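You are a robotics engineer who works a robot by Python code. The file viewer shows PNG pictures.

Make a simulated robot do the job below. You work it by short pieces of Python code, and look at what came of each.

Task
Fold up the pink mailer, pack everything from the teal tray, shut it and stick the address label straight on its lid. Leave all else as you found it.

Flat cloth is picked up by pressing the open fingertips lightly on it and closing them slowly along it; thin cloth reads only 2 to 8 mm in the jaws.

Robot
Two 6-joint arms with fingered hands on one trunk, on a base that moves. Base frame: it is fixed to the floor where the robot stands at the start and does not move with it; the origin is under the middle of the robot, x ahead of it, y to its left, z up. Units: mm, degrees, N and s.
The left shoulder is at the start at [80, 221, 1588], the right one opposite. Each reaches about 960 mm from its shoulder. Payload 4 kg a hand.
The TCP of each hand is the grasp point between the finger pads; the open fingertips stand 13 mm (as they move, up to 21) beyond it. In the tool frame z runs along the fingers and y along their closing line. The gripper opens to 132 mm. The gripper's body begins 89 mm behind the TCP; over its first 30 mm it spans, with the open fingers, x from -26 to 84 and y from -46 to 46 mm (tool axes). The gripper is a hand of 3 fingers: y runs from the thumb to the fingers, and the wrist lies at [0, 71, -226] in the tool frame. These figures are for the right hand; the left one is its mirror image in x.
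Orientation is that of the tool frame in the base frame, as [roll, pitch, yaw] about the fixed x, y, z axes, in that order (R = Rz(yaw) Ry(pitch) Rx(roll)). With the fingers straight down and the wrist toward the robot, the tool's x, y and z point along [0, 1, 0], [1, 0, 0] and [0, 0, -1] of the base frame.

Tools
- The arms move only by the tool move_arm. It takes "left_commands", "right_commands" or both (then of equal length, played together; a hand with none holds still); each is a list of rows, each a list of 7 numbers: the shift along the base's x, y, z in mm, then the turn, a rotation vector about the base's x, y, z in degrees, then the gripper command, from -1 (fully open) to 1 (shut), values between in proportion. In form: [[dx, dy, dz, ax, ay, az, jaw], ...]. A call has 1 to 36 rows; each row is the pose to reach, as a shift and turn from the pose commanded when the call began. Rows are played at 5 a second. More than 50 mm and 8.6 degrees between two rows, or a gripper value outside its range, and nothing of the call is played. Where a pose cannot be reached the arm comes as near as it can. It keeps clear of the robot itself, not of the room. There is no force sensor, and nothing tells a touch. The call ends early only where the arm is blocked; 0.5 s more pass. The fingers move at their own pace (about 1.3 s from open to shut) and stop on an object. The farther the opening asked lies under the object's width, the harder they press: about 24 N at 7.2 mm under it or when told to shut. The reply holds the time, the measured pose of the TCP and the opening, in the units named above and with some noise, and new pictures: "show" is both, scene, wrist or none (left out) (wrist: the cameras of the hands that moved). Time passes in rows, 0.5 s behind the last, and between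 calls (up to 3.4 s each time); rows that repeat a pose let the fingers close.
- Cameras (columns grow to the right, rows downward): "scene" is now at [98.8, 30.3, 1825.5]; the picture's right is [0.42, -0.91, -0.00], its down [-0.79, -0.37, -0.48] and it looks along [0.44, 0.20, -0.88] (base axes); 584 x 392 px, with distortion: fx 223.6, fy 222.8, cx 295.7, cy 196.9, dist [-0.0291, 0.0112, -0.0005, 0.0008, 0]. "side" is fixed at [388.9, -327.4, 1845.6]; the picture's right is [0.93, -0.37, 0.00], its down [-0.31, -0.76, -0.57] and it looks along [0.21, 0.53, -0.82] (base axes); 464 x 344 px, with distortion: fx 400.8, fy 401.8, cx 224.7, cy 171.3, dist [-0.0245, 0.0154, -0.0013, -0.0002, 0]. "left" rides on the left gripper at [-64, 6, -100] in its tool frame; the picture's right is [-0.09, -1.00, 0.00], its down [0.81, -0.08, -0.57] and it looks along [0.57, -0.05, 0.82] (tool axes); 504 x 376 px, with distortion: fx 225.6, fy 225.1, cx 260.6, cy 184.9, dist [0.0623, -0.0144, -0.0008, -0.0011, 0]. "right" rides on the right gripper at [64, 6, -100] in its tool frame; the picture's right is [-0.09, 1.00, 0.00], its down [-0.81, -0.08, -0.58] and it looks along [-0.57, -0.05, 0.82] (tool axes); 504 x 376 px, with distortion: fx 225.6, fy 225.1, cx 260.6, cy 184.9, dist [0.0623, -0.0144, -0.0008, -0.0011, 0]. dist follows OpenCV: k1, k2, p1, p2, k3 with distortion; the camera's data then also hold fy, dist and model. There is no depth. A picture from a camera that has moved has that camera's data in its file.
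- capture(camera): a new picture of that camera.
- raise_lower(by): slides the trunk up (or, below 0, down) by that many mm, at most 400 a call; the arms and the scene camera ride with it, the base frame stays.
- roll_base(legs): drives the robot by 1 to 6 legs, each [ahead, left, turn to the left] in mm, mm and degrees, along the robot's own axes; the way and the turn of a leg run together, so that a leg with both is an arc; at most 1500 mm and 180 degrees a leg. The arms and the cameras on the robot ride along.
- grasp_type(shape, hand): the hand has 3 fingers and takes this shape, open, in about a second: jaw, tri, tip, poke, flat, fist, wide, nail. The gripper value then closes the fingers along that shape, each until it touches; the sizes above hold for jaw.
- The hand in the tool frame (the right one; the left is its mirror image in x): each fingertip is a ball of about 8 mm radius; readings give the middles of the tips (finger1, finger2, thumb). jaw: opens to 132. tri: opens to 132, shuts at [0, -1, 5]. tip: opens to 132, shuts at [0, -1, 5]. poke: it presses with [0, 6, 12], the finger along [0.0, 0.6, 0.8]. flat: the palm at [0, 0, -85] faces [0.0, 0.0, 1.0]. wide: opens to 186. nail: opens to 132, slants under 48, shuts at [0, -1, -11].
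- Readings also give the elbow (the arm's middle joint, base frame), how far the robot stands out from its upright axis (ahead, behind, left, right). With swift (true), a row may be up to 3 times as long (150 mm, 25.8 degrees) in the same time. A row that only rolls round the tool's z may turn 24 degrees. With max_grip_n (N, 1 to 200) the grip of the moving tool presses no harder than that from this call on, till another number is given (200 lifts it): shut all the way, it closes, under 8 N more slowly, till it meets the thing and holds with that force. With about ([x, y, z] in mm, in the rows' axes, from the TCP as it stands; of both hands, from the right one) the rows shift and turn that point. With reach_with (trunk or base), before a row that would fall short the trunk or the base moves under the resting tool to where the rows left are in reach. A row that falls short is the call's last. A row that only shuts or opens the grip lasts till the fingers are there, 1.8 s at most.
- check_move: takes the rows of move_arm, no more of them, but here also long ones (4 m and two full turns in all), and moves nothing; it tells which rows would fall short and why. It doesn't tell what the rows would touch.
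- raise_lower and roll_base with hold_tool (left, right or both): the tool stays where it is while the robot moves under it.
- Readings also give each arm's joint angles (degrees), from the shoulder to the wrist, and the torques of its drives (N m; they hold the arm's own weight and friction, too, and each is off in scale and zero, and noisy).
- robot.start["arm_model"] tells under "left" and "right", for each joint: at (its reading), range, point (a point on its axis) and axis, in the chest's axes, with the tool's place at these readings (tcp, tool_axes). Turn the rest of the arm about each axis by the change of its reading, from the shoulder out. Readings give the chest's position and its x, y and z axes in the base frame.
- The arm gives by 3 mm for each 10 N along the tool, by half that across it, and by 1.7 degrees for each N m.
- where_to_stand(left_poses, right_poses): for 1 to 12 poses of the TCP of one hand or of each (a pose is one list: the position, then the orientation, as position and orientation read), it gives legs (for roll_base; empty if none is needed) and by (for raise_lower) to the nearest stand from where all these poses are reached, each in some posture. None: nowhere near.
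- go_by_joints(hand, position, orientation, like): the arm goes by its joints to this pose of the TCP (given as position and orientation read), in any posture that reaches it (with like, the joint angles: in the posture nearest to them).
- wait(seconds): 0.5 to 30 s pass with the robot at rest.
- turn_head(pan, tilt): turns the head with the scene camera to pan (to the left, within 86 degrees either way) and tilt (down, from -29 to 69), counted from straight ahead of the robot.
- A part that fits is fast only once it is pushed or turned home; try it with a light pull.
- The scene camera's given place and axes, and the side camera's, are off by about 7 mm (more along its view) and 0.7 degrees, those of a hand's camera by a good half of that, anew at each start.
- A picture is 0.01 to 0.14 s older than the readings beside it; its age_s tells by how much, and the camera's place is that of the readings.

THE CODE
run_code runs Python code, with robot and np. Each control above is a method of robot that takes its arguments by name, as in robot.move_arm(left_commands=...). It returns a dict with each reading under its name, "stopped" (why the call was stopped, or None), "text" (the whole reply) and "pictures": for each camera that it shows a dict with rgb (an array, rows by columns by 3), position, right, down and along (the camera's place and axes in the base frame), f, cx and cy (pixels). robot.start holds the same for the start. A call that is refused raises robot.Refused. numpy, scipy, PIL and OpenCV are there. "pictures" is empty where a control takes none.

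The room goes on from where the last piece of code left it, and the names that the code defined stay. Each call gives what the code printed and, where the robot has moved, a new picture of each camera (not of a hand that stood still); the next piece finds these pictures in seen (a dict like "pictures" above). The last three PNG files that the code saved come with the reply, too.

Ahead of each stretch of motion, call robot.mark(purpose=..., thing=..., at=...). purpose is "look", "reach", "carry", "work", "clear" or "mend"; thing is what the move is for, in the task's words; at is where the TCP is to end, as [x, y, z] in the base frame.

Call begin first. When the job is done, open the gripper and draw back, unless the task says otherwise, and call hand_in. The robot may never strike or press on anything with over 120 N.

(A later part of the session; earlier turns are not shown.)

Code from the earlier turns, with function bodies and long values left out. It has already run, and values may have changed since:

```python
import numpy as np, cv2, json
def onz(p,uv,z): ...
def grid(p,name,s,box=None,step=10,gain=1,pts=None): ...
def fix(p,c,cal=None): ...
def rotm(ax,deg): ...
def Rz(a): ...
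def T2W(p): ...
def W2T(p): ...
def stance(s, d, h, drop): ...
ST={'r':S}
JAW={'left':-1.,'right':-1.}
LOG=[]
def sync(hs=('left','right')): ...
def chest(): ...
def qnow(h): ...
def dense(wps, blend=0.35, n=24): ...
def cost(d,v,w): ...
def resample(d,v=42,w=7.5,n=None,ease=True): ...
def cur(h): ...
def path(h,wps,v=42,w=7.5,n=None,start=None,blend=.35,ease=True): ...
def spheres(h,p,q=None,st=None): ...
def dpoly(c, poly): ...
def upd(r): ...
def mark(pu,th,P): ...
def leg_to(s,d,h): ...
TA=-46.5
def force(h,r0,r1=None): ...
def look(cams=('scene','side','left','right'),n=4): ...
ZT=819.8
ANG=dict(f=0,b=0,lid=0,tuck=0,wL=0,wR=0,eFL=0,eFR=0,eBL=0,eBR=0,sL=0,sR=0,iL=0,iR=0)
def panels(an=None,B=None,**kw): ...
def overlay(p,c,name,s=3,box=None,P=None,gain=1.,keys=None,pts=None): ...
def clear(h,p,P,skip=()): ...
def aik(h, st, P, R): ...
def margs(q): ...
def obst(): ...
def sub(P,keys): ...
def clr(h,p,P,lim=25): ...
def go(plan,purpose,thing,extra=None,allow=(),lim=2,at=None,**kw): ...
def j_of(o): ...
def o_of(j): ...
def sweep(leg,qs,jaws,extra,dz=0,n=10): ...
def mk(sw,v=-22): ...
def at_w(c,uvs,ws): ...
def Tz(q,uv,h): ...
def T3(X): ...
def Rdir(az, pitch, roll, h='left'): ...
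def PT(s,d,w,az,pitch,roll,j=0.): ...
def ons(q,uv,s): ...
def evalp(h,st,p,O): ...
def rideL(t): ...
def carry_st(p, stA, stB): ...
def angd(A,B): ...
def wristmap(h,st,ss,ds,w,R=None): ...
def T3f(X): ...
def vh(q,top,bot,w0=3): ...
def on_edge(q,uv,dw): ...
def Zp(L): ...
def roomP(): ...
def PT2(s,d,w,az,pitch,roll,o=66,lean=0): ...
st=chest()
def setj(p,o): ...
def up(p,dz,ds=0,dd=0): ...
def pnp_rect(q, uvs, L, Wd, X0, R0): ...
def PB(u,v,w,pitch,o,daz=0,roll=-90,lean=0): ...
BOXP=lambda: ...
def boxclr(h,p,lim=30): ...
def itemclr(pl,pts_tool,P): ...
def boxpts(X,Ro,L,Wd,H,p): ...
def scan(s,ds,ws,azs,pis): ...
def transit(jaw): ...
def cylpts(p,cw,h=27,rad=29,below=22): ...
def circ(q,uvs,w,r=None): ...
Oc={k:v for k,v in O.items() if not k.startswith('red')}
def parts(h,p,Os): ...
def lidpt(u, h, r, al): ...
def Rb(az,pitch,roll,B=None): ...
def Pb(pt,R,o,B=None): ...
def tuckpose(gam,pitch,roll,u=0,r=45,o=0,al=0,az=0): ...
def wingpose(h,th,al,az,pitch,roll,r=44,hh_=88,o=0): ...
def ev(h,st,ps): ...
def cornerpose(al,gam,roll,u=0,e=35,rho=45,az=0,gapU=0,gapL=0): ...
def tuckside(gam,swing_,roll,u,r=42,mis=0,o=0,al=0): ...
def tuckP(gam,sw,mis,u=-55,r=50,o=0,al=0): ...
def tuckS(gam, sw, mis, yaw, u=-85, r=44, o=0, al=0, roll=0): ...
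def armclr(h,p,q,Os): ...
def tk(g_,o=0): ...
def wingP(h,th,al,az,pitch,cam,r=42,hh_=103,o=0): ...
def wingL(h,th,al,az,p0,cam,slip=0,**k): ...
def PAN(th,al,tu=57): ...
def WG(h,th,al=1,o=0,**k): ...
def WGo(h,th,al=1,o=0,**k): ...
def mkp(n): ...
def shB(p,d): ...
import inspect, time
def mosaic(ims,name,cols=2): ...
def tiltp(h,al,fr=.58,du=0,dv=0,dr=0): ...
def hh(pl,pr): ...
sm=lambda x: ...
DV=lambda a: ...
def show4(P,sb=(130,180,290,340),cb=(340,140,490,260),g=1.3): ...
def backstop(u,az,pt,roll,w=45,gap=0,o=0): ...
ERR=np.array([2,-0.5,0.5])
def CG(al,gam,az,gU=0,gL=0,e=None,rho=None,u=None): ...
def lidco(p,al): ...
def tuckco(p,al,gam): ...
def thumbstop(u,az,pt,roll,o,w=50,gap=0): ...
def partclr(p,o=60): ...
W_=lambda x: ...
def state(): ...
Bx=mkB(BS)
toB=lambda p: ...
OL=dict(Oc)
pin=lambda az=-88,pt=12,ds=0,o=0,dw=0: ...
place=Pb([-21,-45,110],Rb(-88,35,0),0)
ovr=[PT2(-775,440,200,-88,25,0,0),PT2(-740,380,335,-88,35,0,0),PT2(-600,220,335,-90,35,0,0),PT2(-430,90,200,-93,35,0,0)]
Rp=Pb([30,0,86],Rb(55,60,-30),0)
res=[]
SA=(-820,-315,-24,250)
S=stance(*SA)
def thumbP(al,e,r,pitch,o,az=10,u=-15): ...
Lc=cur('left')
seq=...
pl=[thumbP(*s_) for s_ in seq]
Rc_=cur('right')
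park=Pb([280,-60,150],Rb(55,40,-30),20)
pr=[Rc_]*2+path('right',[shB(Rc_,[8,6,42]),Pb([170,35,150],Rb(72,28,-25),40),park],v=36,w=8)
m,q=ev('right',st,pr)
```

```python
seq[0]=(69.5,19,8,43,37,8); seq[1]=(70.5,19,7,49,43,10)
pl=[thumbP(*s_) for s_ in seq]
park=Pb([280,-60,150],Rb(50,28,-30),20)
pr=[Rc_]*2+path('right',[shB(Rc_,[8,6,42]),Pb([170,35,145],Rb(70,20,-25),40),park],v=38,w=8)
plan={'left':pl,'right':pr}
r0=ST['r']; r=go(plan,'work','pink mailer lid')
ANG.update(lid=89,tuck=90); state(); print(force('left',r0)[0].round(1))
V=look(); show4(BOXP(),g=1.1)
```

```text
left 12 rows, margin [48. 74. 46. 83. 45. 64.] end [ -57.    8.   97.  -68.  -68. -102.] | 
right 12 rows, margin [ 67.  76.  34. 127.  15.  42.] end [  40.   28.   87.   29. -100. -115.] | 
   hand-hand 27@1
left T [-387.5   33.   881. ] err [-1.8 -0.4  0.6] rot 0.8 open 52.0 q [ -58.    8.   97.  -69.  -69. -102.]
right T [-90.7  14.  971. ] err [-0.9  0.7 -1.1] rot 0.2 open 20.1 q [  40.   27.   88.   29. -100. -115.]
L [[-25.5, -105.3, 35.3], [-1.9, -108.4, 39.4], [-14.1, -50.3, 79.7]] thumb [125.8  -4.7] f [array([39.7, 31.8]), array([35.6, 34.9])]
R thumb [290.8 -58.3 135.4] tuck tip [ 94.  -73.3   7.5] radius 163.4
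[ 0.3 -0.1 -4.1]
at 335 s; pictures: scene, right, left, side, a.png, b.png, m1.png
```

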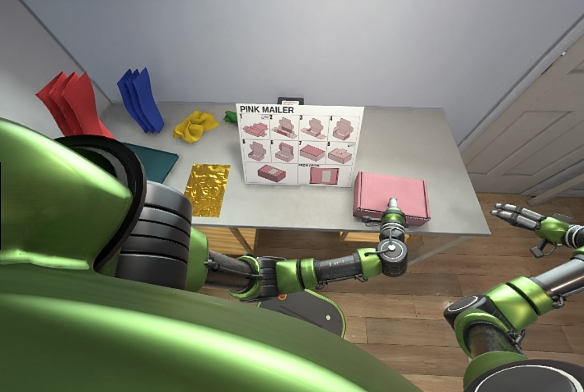

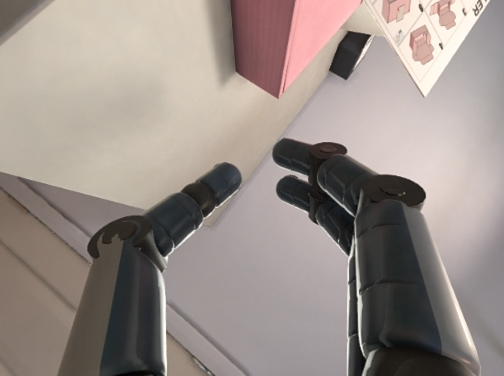

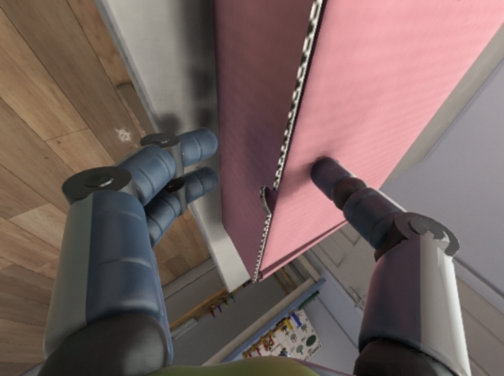

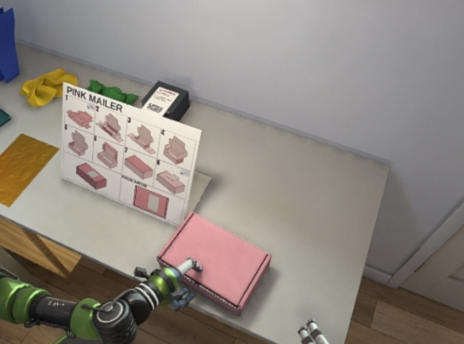

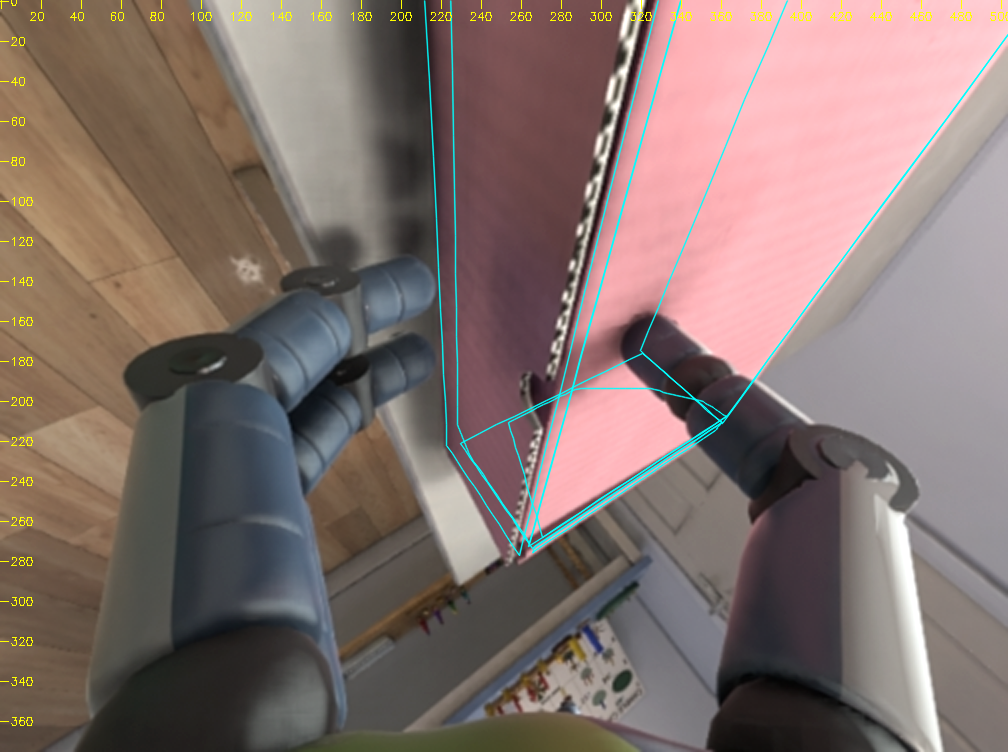

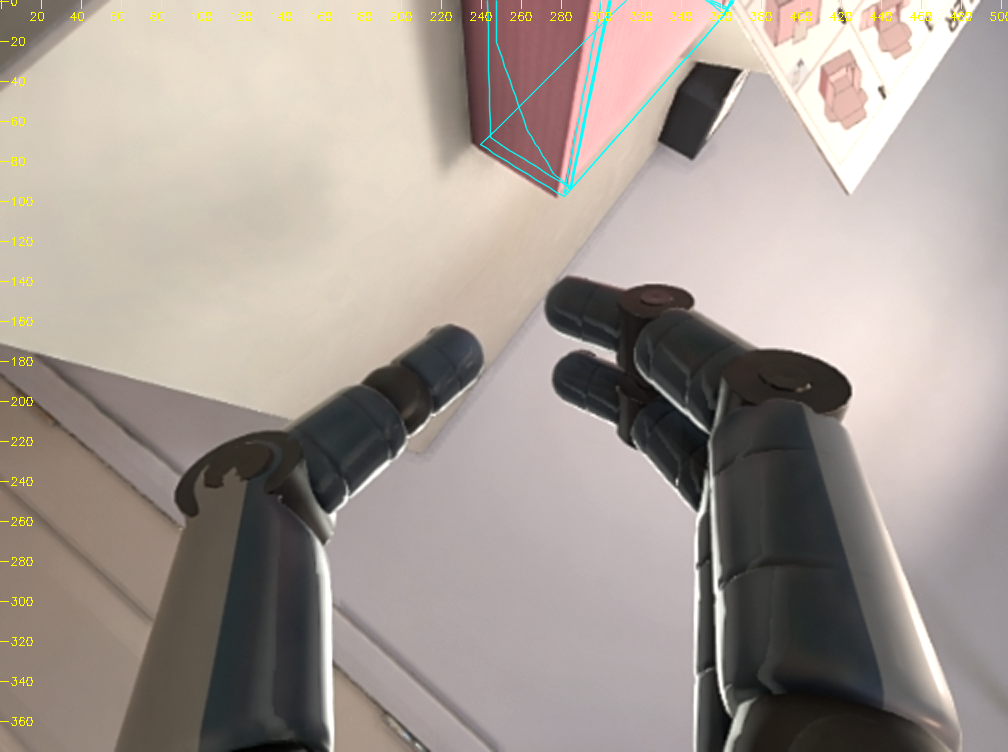

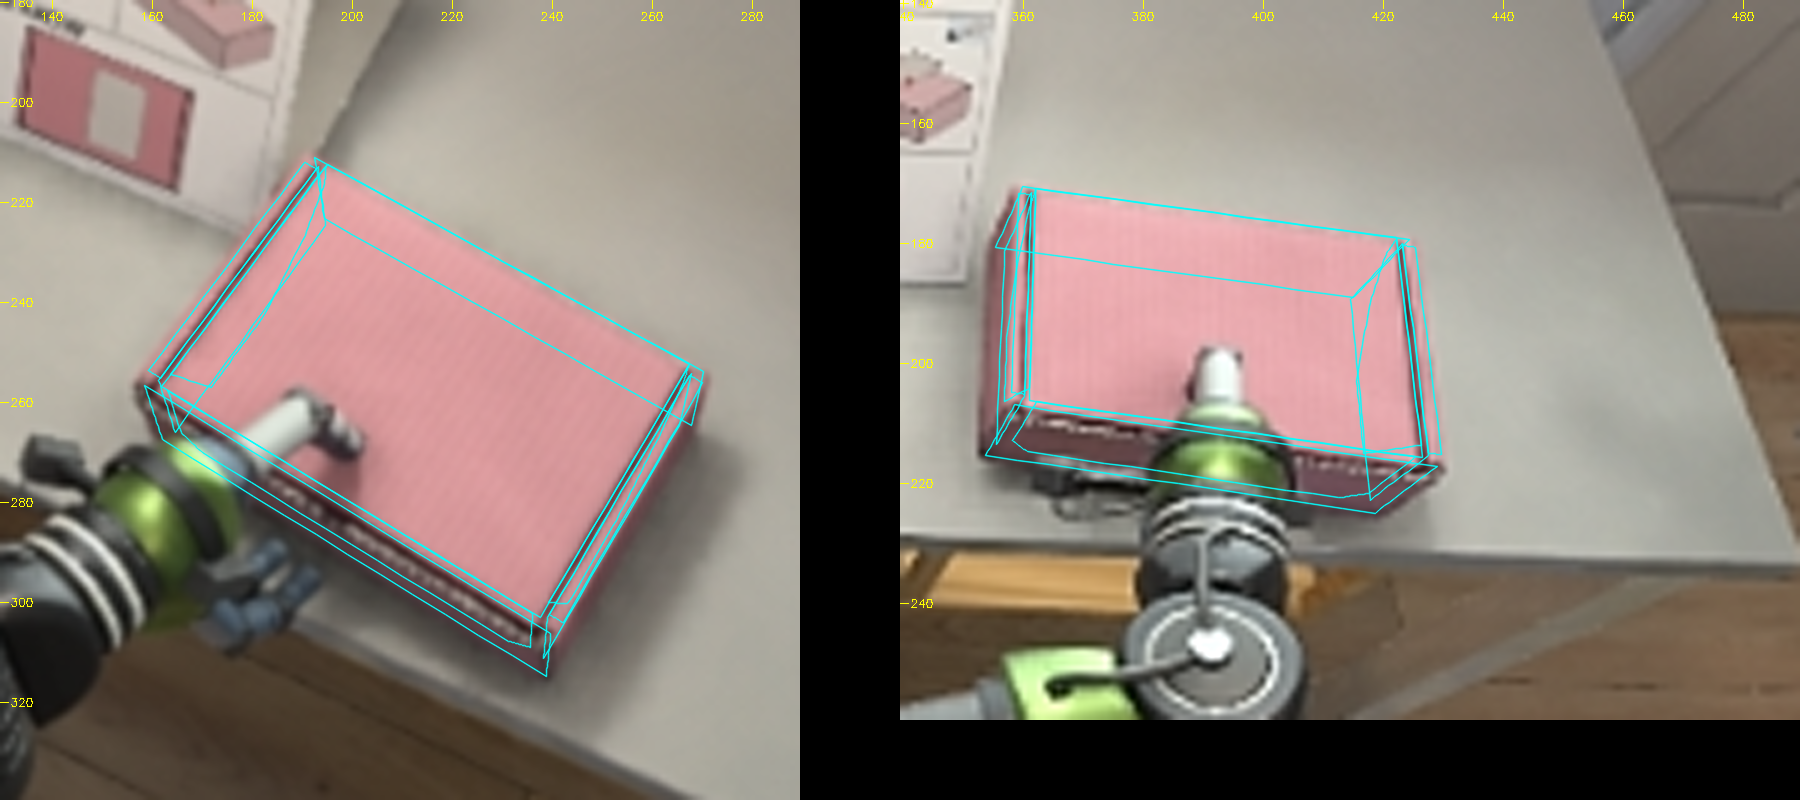

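```python
Lc=cur('left')
trav=Pb([-45,-70,175],Rb(-28,42,135),34)
pl=path('left',[shB(Lc,[0,-3,34]),trav],v=30,w=8)
print(ev('left',st,pl)[0],[round(min(clear('left',p,sub(PAN(90,90,90),['lid','f','tL'])).values())) for p in pl])
r=go({'left':pl},'clear','pink mailer lid')
V=look(); show4(sub(BOXP(),['lid','f','tL','tR']),g=1.1)
```

```text
[45, 43, 40, 36, 34, 32] [7, 19, 28, 48, 65, 73]
left 6 rows, margin [50. 73. 33. 93. 36. 66.] end [-57.   7. 114. -71. -79. -92.] | 
   hand-hand 93@0
left T [-418.3   42.9  995.7] err [-2.  -2.  -2.4] rot 0.3 open 34.0 q [-58.   6. 115. -72. -80. -92.]
at 337 s; pictures: scene, left, side, a.png, b.png, m1.png
```

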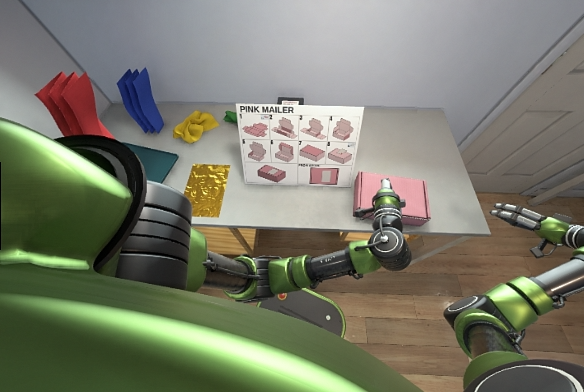

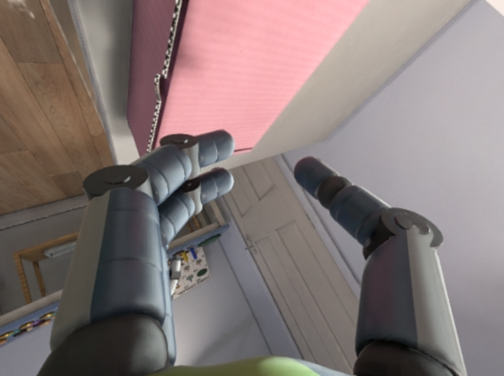

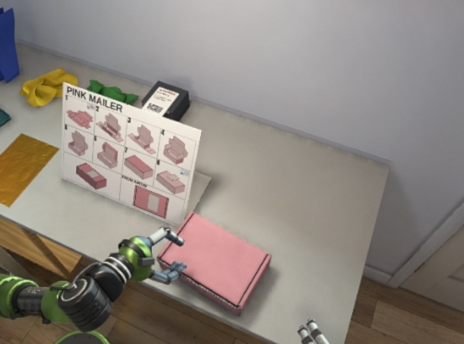

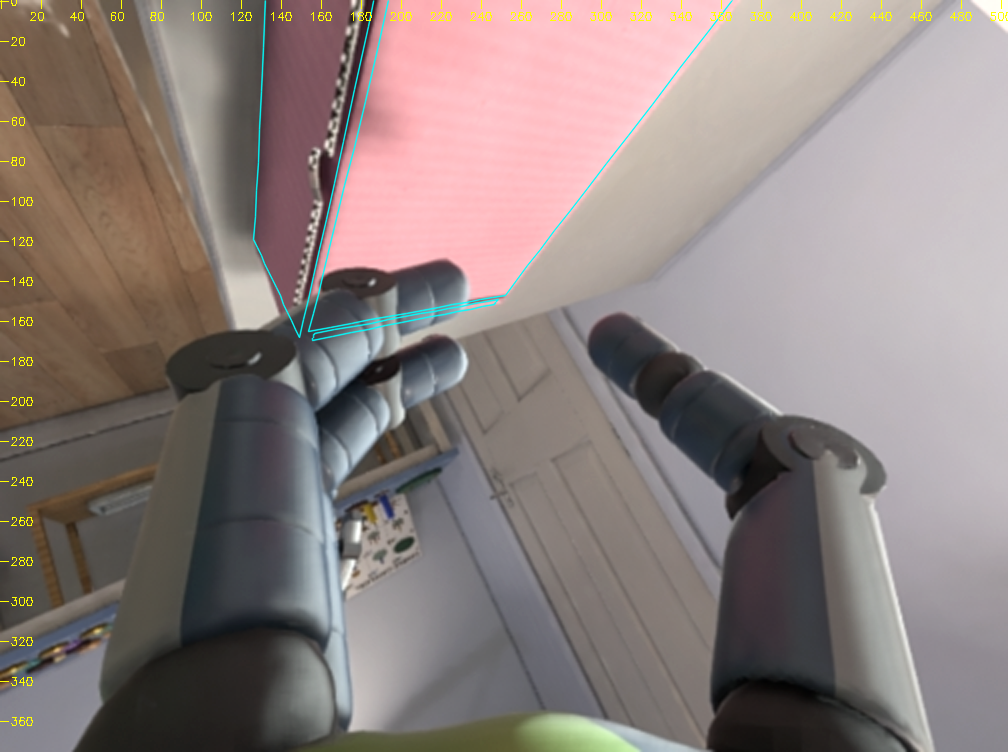

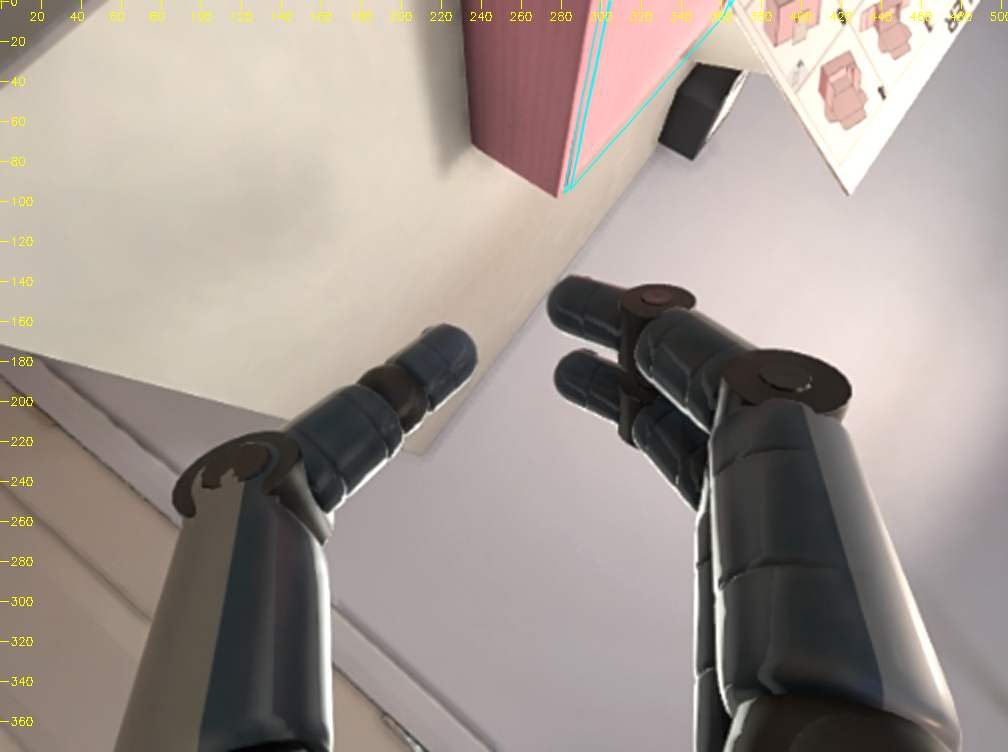

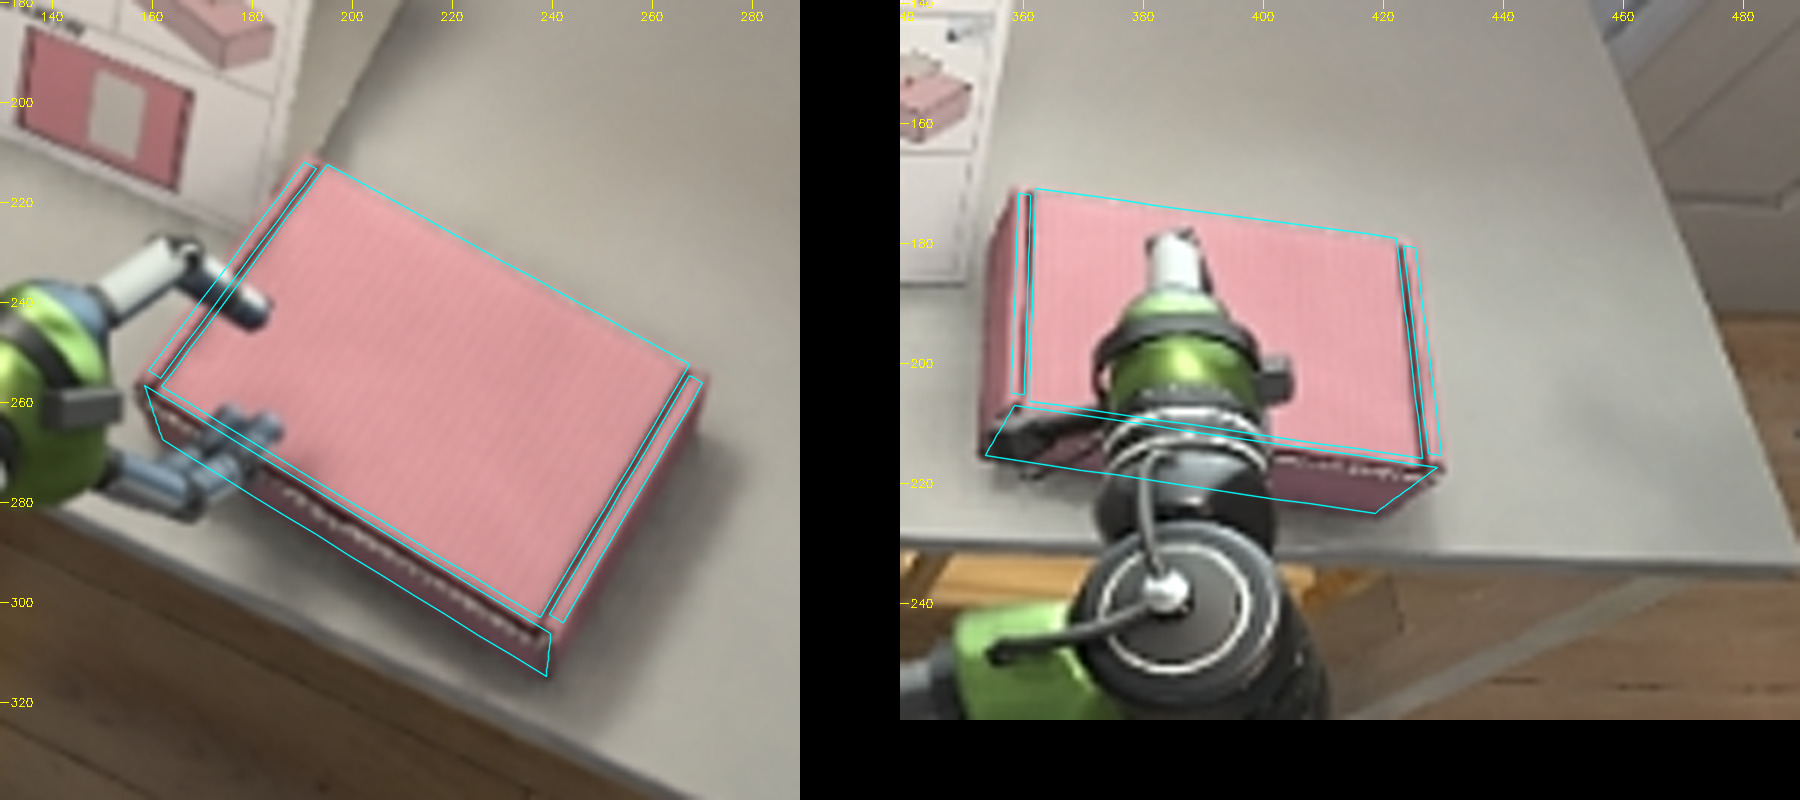

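```python
ANG.update(lid=89.5,tuck=90)
OB=dict(OL); OB['lid']=panels()['lid']; OB['boxL']=panels()['sL']
OB['ptop']=[T2W(np.array(p)+[0,0,ZT]) for p in [(-811,502,75),(-693,502,75),(-693,610,75),(-811,610,75)]]
OB['pleft']=[T2W(np.array(p)+[0,0,ZT]) for p in [(-811,502,0),(-811,502,75),(-811,610,75),(-811,610,0)]]
OB['leg']=[T2W(np.array(p)+[0,0,ZT]) for p in [(-760,290,205),(-655,290,205),(-655,370,0),(-760,370,0)]]
OB={k:np.array(v) for k,v in OB.items()}
LABT=np.array([[x,y,z] for x in (-12,45,102) for z in (-12,26,64) for y in (0,)]+[[80,-45,-12],[80,-45,64]],float)
def score(ps,S,lab=False,keys=('card','lid','table','green','leg','wall'),verbose=False):
    q,ok=aik('left',S,np.array([p[0] for p in ps]),np.array([p[1] for p in ps])); m=np.where(ok,margs(q),-40); cl=[]
    for p,qq in zip(ps,q):
        c,r_,nm=spheres('left',p,qq,S)
        if lab: c=np.vstack([c,LABT@p[1].T+p[0]]); r_=np.r_[r_,np.full(len(LABT),5.)]; nm=nm+['label']*len(LABT)
        d={k:dpoly(c,OB[k])-r_ for k in keys}; k=min(d,key=lambda k:d[k].min()); cl.append((d[k].min(),k+'/'+nm[d[k].argmin()]))
    if verbose:
        for p,a,qq,c in zip(ps,m,q,cl): print(W2T(p[0]).round()-[0,0,round(ZT)],int(a),qq.round().astype(int).tolist(),round(c[0]),c[1])
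    return m,np.array([c[0] for c in cl]),q
S=stance(*SA)
t0=time.time()
start=carry_st(cur('left'),S,st); print(W2T(start[0]))
pre=pin(-86,10,ds=-40,o=32); pre=up(pre,0,0,-6)
def mk(x,o=32): return [PT2(*x[6*i:6*i+6],o) for i in range(len(x)//6)]
x0=np.array([-640,170,320,-50,15,50, -790,330,385,-70,-12,0, -815,465,250,-84,-5,0],float)
ps=path('left',mk(x0)+[pre],v=45,w=8,start=start); score(ps,S,verbose=True,keys=('card','lid','green','leg')); print(time.time()-t0)
```

```text
[-518.5   97.   998.9]
[-525.  101.  186.] 30 [-56, 6, 116, -70, -80, -90] 94 lid/ftip
[-537.  107.  199.] 27 [-54, 5, 120, -68, -83, -86] 111 lid/ftip
[-548.  114.  213.] 23 [-52, 5, 123, -65, -85, -82] 128 lid/ftip
[-560.  120.  226.] 20 [-50, 4, 127, -62, -87, -78] 130 card/ttip
[-572.  127.  239.] 16 [-48, 4, 130, -59, -89, -74] 130 card/ttip
[-583.  133.  252.] 13 [-46, 3, 133, -56, -91, -70] 131 card/ttip
[-595.  140.  266.] 11 [-43, 3, 136, -52, -94, -66] 131 card/ttip
[-607.  146.  279.] 8 [-41, 3, 139, -48, -96, -62] 131 card/ttip
[-619.  155.  292.] 5 [-37, 3, 141, -43, -98, -58] 130 card/ttip
[-634.  165.  304.] 3 [-33, 3, 144, -36, -100, -54] 128 card/ttip
[-649.  177.  316.] 1 [-27, 4, 146, -28, -101, -51] 122 card/tlink
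[-666.  193.  327.] 0 [-19, 4, 147, -17, -102, -48] 115 card/tlink
[-684.  211.  337.] 0 [-10, 5, 147, -4, -103, -46] 104 card/tlink
[-704.  231.  346.] 1 [0, 7, 145, 10, -103, -45] 89 card/tlink
[-723.  252.  354.] 5 [8, 9, 141, 23, -103, -44] 76 card/tlink
[-743.  273.  362.] 10 [15, 11, 137, 35, -102, -43] 65 card/tlink
[-763.  297.  368.] 13 [21, 14, 130, 45, -102, -42] 52 card/tlink
[-785.  328.  366.] 13 [26, 17, 121, 55, -101, -44] 35 card/tlink
[-801.  364.  347.] 13 [28, 21, 110, 59, -101, -49] 14 card/palm
[-807.  395.  318.] 14 [29, 25, 98, 59, -101, -57] 18 card/body
[-813.  426.  287.] 14 [29, 30, 86, 58, -100, -65] 1 card/cam
[-817.  450.  252.] 15 [29, 34, 74, 56, -99, -74] 29 card/cam
[-820.  465.  211.] 18 [29, 37, 64, 52, -97, -81] 58 card/arm
[-820.  469.  168.] 21 [29, 38, 58, 48, -94, -85] 54 card/arm
[-820.  471.  124.] 25 [28, 40, 50, 44, -90, -90] 47 green/tlink
[-820.  473.   92.] 28 [28, 41, 44, 41, -86, -93] 20 green/tlink
[-820.  474.   76.] 31 [28, 43, 40, 40, -84, -95] 8 green/tlink
0.22526884078979492
at 337 s; pictures: none, as the robot has not moved
```

```python
def optimise(start,end,x0,S,lab,o,keys,iters=14,pop=26,sig=None,seed=0,mm=14,cc=32,skip=(1,2)):
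    rng=np.random.default_rng(seed); sig=np.tile([35,30,22,12,9,14.],len(x0)//6) if sig is None else sig
    def f(x):
        d=dense([start]+mk(x,o)+[end],.45); L=cost(d,45,8)[-1]; ps=resample(d,45,8,22,False)
        m,c,q=score(ps,S,lab,keys); dq=np.abs(np.diff(q,axis=0)).sum()
        c=c[skip[0]:len(c)-skip[1]]
        return L+dq/120+np.sum(np.maximum(0,mm-m)**1.5)*.12+np.sum(np.maximum(0,cc-c)**1.5)*.04,L,m.min(),c.min()
    mu=x0.copy(); best=(f(mu),mu.copy())
    for it in range(iters):
        X=mu+rng.normal(size=(pop,len(mu)))*sig; F=[f(x) for x in X]; o_=np.argsort([a[0] for a in F])[:6]; wts=np.array([6,5,4,3,2,1.])/21
        if F[o_[0]][0]<best[0][0]: best=(F[o_[0]],X[o_[0]].copy())
        new=wts@X[o_]; sig=.7*sig+.3*np.sqrt(wts@(X[o_]-mu)**2); mu=new
    fm=f(mu)
    if fm[0]<best[0][0]: best=(fm,mu)
    return best
t0=time.time()
x0=np.array([-540,220,300,-50,20,60, -680,380,380,-65,-8,10, -810,480,260,-80,-2,0],float)
b=optimise(start,pre,x0,S,False,32,('card','green'),iters=12,pop=22)
print(b[0],b[1].round().reshape(-1,6),time.time()-t0)
```

```text
(np.float64(21.130216673633605), np.float64(18.102130542720865), np.float64(15.896473279944814), np.float64(45.59525709146857)) [[-606.  258.  309.  -60.   25.   92.]
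 [-630.  386.  414.  -72.   15.   70.]
 [-818.  503.  293.  -84.    8.   34.]] 32.28538656234741
at 337 s; pictures: none, as the robot has not moved
```

```python
XO=b[1].copy()
ps=path('left',[p+(.45,) for p in mk(XO)]+[pre],v=45,w=8,start=start); score(ps,S,verbose=True,keys=('card','lid','green','leg','wall','ptop'))
t0=time.time()
lift=PT2(-778,452,112,-86,10,0,0); above=Pb([-30,-45,165],Rb(-88,30,0),0)
x0=np.array([-800,490,290,-84,4,10, -650,390,410,-75,8,20, -520,200,310,-80,20,10],float)
b2=optimise(lift,above,x0,S,True,0,('card','wall'),iters=11,pop=22,mm=13,cc=35)
print(b2[0],b2[1].round().reshape(-1,6),time.time()-t0); XB=b2[1].copy()
```

```text
[-528.  114.  193.] 29 [-53, 6, 118, -68, -78, -92] 102 lid/ftip
[-546.  145.  219.] 23 [-47, 5, 123, -60, -75, -92] 107 card/ttip
[-563.  175.  244.] 19 [-40, 5, 127, -51, -74, -92] 92 card/ttip
[-580.  206.  270.] 16 [-32, 7, 130, -42, -73, -92] 77 card/ttip
[-596.  238.  296.] 15 [-24, 9, 131, -32, -73, -93] 61 card/ttip
[-609.  270.  322.] 16 [-17, 13, 131, -22, -75, -93] 53 card/ttip
[-618.  303.  349.] 19 [-11, 19, 128, -12, -78, -93] 69 card/ttip
[-626.  337.  376.] 23 [-5, 25, 124, -4, -80, -92] 78 card/cam
[-645.  373.  390.] 29 [1, 29, 118, 6, -82, -90] 75 card/cam
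[-674.  404.  385.] 31 [8, 32, 112, 15, -83, -89] 70 card/cam
[-706.  429.  369.] 31 [13, 33, 106, 23, -84, -90] 63 card/cam
[-739.  450.  348.] 30 [18, 34, 99, 30, -85, -91] 59 card/cam
[-770.  469.  324.] 29 [22, 36, 92, 35, -85, -93] 54 card/arm
[-796.  483.  292.] 28 [25, 37, 83, 39, -86, -94] 50 card/arm
[-814.  491.  253.] 27 [27, 38, 75, 41, -87, -95] 50 card/arm
[-821.  491.  211.] 27 [28, 39, 68, 41, -88, -94] 49 card/arm
[-821.  486.  167.] 27 [28, 39, 61, 41, -87, -94] 46 card/arm
[-821.  480.  124.] 28 [28, 39, 53, 40, -87, -93] 24 ptop/tlink
[-820.  476.   92.] 29 [28, 41, 45, 40, -85, -94] 20 ptop/ttip
[-820.  474.   76.] 31 [28, 43, 40, 40, -84, -95] 8 green/tlink
(np.float64(22.52605660019618), np.float64(18.988398085376502), np.float64(9.255583897772269), np.float64(37.387218586993484)) [[-824.  494.  274.  -82.    2.   14.]
 [-627.  379.  409.  -88.    0.   36.]
 [-560.  233.  357.  -99.  -11.   32.]] 36.0102915763855
at 337 s; pictures: none, as the robot has not moved
```

```python
leg=leg_to(*SA[:3]); print(leg)
qs={h:qnow(h) for h in ['left','right']}; jaws={h:JAW[h] for h in qs}
ex={k:OB[k] for k in ['lid','boxL','beakers','greenedge','greentop','blue']}; ex['sR']=panels()['sR']
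sweep(leg,qs,jaws,ex)
grid(V['scene'],'g1.png',3,(0,150,400,392),20,1.2)
```

```text
[11.16575262179264, 129.36362959896996, -2.0]
end stand [-819. -317. 1337.] {'left': [-522.0, 89.0, 998.0], 'right': [-194.0, 49.0, 973.0]} {}
at 337 s; pictures: g1.png
```

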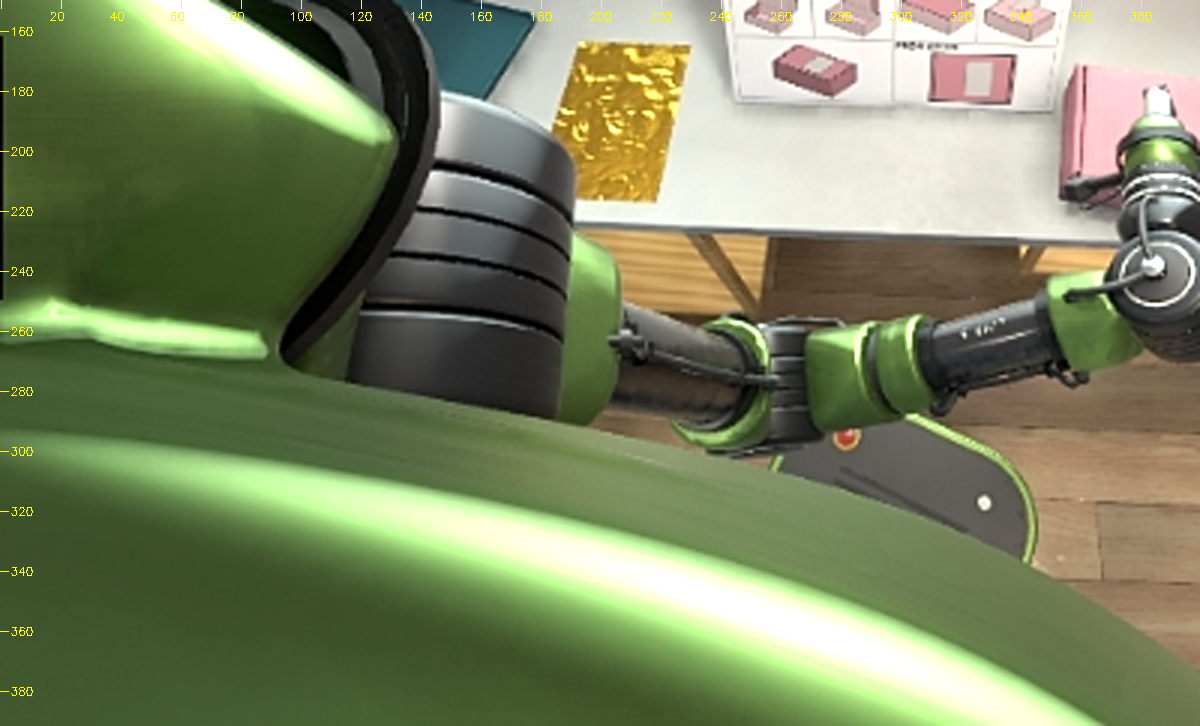

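```python
q=fix(V['scene'],'scene')
print([W2T(p).round().tolist() for p in onz(q,[(253,254),(205,254),(343,241),(362,240),(256,229)],0)])
for z in (200,280,330): print(z,[W2T(p).round().tolist() for p in onz(q,[(303,288),(334,304),(344,320),(343,337),(258,306)],z)])
```

```text
[[-1009.0, 89.0, 0.0], [-1351.0, 75.0, 0.0], [-366.0, 208.0, 0.0], [-227.0, 221.0, 0.0], [-1010.0, 277.0, 0.0]]
200 [[-655.0, -144.0, 200.0], [-480.0, -222.0, 200.0], [-428.0, -300.0, 200.0], [-438.0, -381.0, 200.0], [-905.0, -248.0, 200.0]]
280 [[-657.0, -152.0, 280.0], [-492.0, -226.0, 280.0], [-444.0, -299.0, 280.0], [-453.0, -375.0, 280.0], [-892.0, -251.0, 280.0]]
330 [[-659.0, -157.0, 330.0], [-500.0, -228.0, 330.0], [-453.0, -299.0, 330.0], [-462.0, -372.0, 330.0], [-885.0, -252.0, 330.0]]
at 337 s; pictures: none, as the robot has not moved
```

```python
SA=(-814,-315,-24,250); leg=leg_to(*SA[:3])
S=stance(*SA); mark('reach','address label',carry_st(cur('left'),S,st)[0])
r=upd(robot.roll_base(legs=[leg])); print(r['stopped'],r['text'][:300]); st=chest(); sync()
print(W2T(st[0]),r['robot x, y, heading'][2]-TA-90)
V=look(); show4(sub(BOXP(),['lid','f','tL','tR']),cb=(360,150,510,270),g=1.1)
```

```text
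None t: 339.2
left_position: [406.7, 153.4, 997.5]
left_orientation: [-142.1, -31.7, -49.7]
left_opening: 34.3
left_shape: jaw
left_fingertips: [[-12.0, 25.0, 4.4], [11.4, 25.5, 5.0], [-0.6, -25.7, 4.3]]
left_joint angles: [-57.5, 6.2, 0.0, 114.8, -71.7, -80.0, -91.8]
left_joint torques: [1.54, 10.89, 0.
[-810.2 -315.8 1338.2] -24.0
at 339 s; pictures: scene, right, left, side, a.png, b.png, m1.png
```

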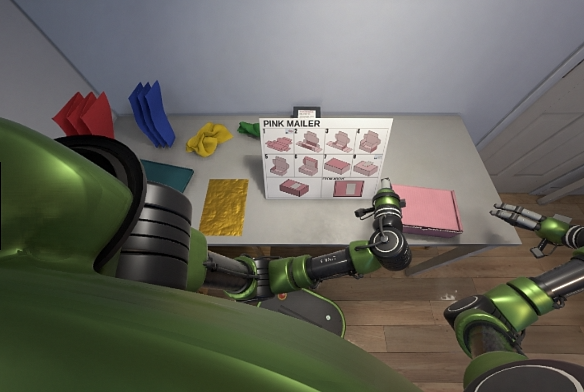

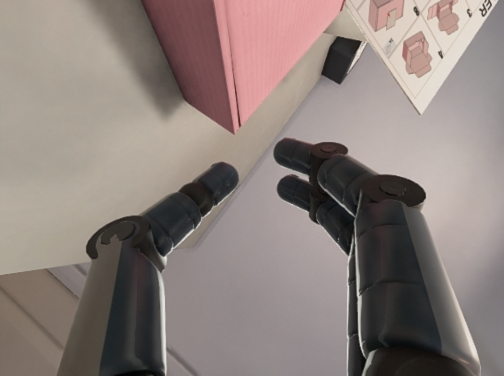

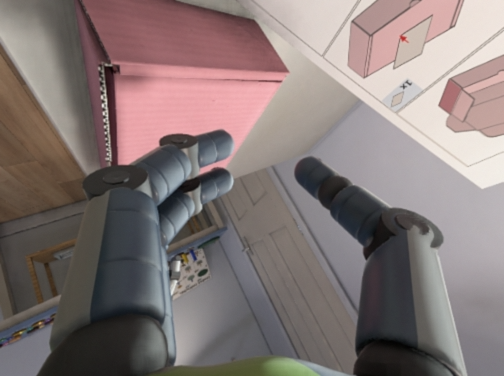

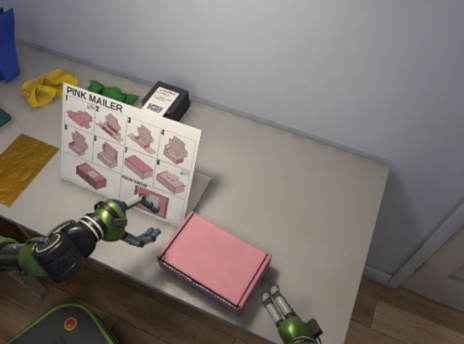

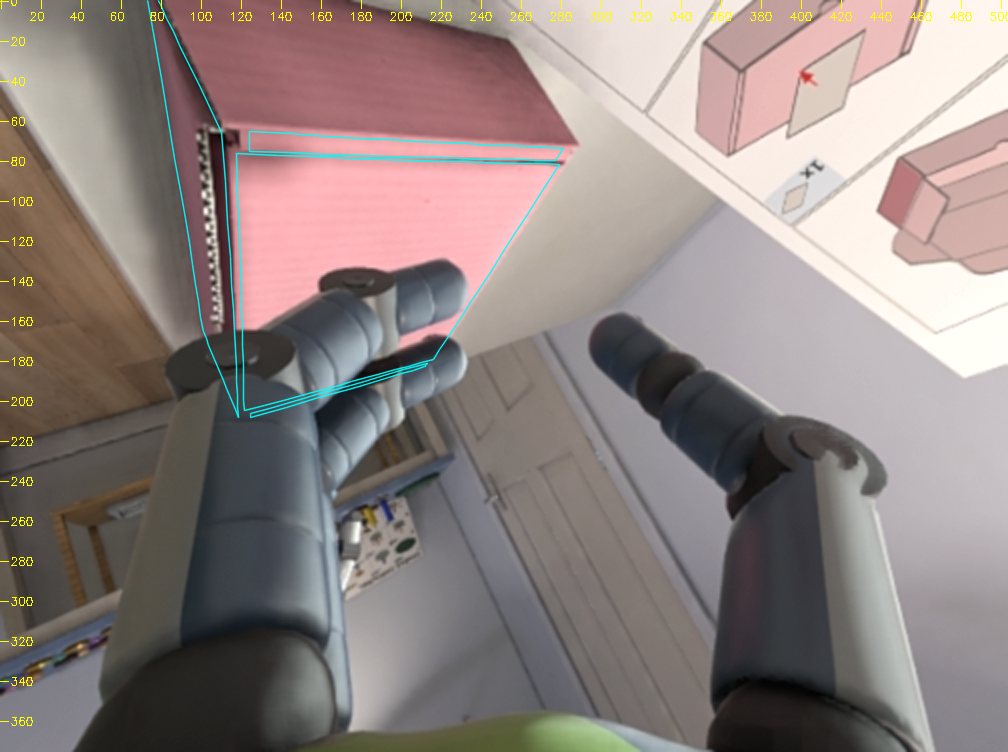

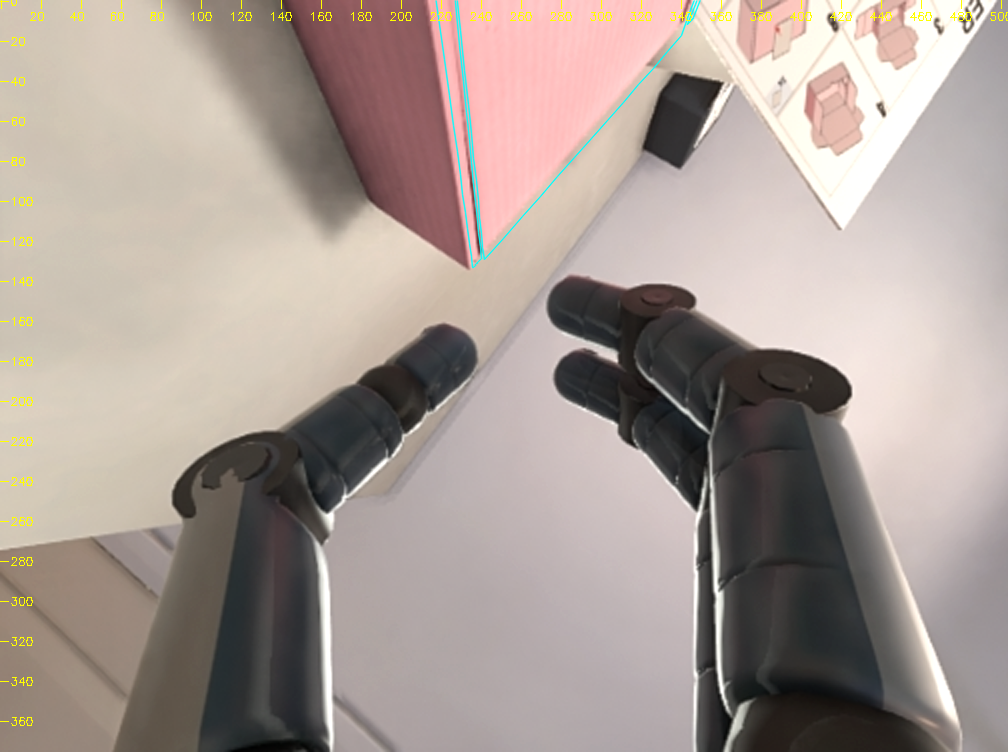

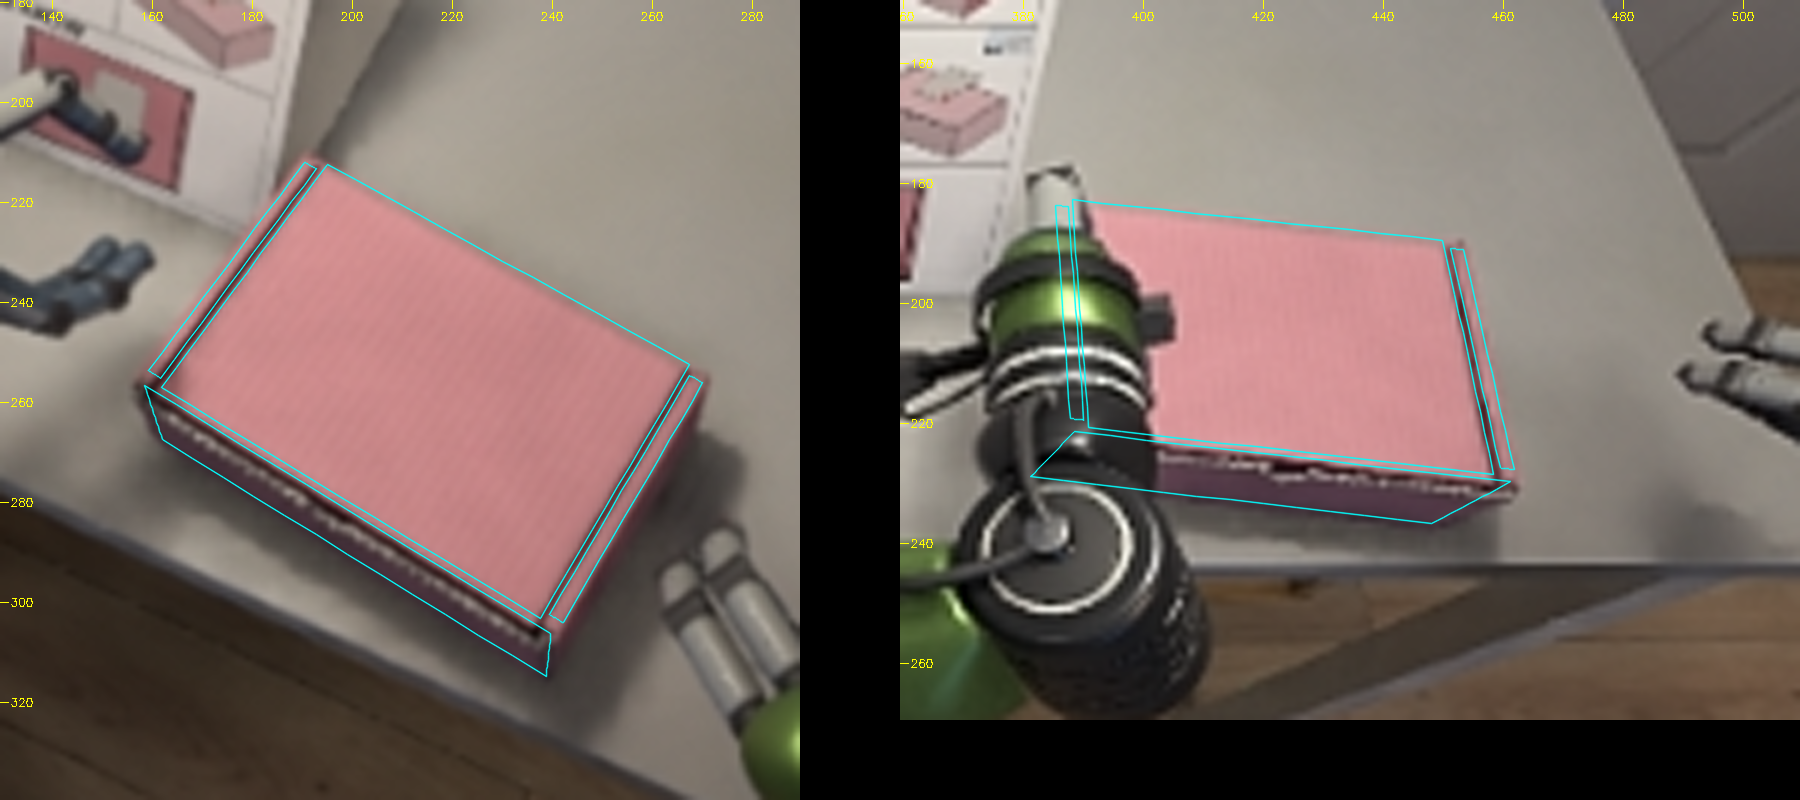

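```python
pre=up(pin(-86,12,ds=-38,o=32),1,0,-4)
pl=path('left',[p+(.45,) for p in mk(XO)]+[pre],v=44,w=8)
m,c,q=score(pl,st,verbose=True,keys=('card','lid','green','leg','wall','ptop'))
assert m.min()>10 and c[:-1].min()>15
r=go({'left':pl},'reach','address label')
V=look(('scene','side','left'))
LAB0=np.array([T2W([s_,d_,ZT+75.7]) for s_,d_ in [(-712,581),(-715.6,466.5),(-792,468.7),(-788.4,583.2)]])
P={'lab':LAB0,'ptop':OB['ptop'],'pleft':OB['pleft']}
overlay(V['left'],'left','a.png',s=2.5 if False else 2,P=P,gain=1.2)
overlay(V['side'],'side','b.png',s=7,box=(90,60,210,150),P=P,gain=1.1)
```

```text
[-523.  110.  191.] 28 [-54, 5, 118, -68, -78, -91] 98 lid/ftip
[-540.  139.  215.] 23 [-47, 4, 123, -61, -76, -92] 110 card/ttip
[-558.  168.  239.] 19 [-40, 4, 128, -53, -74, -92] 95 card/ttip
[-575.  198.  263.] 16 [-33, 5, 131, -44, -73, -92] 81 card/ttip
[-590.  227.  288.] 14 [-26, 7, 132, -34, -73, -93] 66 card/ttip
[-604.  258.  313.] 15 [-19, 11, 132, -24, -74, -94] 53 card/ttip
[-615.  289.  338.] 16 [-12, 16, 130, -15, -76, -93] 60 card/ttip
[-622.  321.  364.] 20 [-6, 21, 127, -6, -79, -93] 80 card/cam
[-633.  354.  385.] 25 [-1, 27, 121, 2, -81, -91] 77 card/cam
[-657.  388.  389.] 31 [5, 30, 116, 12, -83, -90] 73 card/cam
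[-687.  415.  379.] 31 [11, 32, 110, 20, -84, -90] 67 card/cam
[-717.  436.  362.] 30 [16, 33, 104, 27, -84, -91] 61 card/cam
[-748.  456.  341.] 30 [20, 35, 97, 32, -85, -92] 60 card/cam
[-777.  473.  317.] 29 [24, 36, 89, 37, -86, -94] 52 card/arm
[-800.  486.  285.] 28 [27, 38, 81, 40, -87, -95] 49 card/arm
[-815.  492.  247.] 27 [28, 39, 73, 41, -88, -95] 48 card/arm
[-821.  492.  206.] 27 [28, 39, 67, 41, -88, -95] 45 card/arm
[-820.  487.  164.] 27 [28, 39, 60, 40, -88, -94] 41 card/arm
[-819.  481.  123.] 28 [28, 40, 52, 39, -87, -94] 22 ptop/tlink
[-818.  477.   92.] 29 [28, 42, 44, 38, -85, -94] 18 ptop/ttip
[-818.  476.   78.] 30 [28, 43, 40, 38, -84, -94] 12 green/tlink
left 21 rows, margin [53. 70. 15. 96. 27. 77.] end [ 28.  43.  39.  38. -84. -94.] | 
   hand-hand 132@0
left T [-819.1  476.8  896.9] err [-0.   1.7 -0.6] rot 0.2 open 32.5 q [ 28.  42.  44.  38. -86. -93.]
at 344 s; pictures: scene, left, side, a.png, b.png
```

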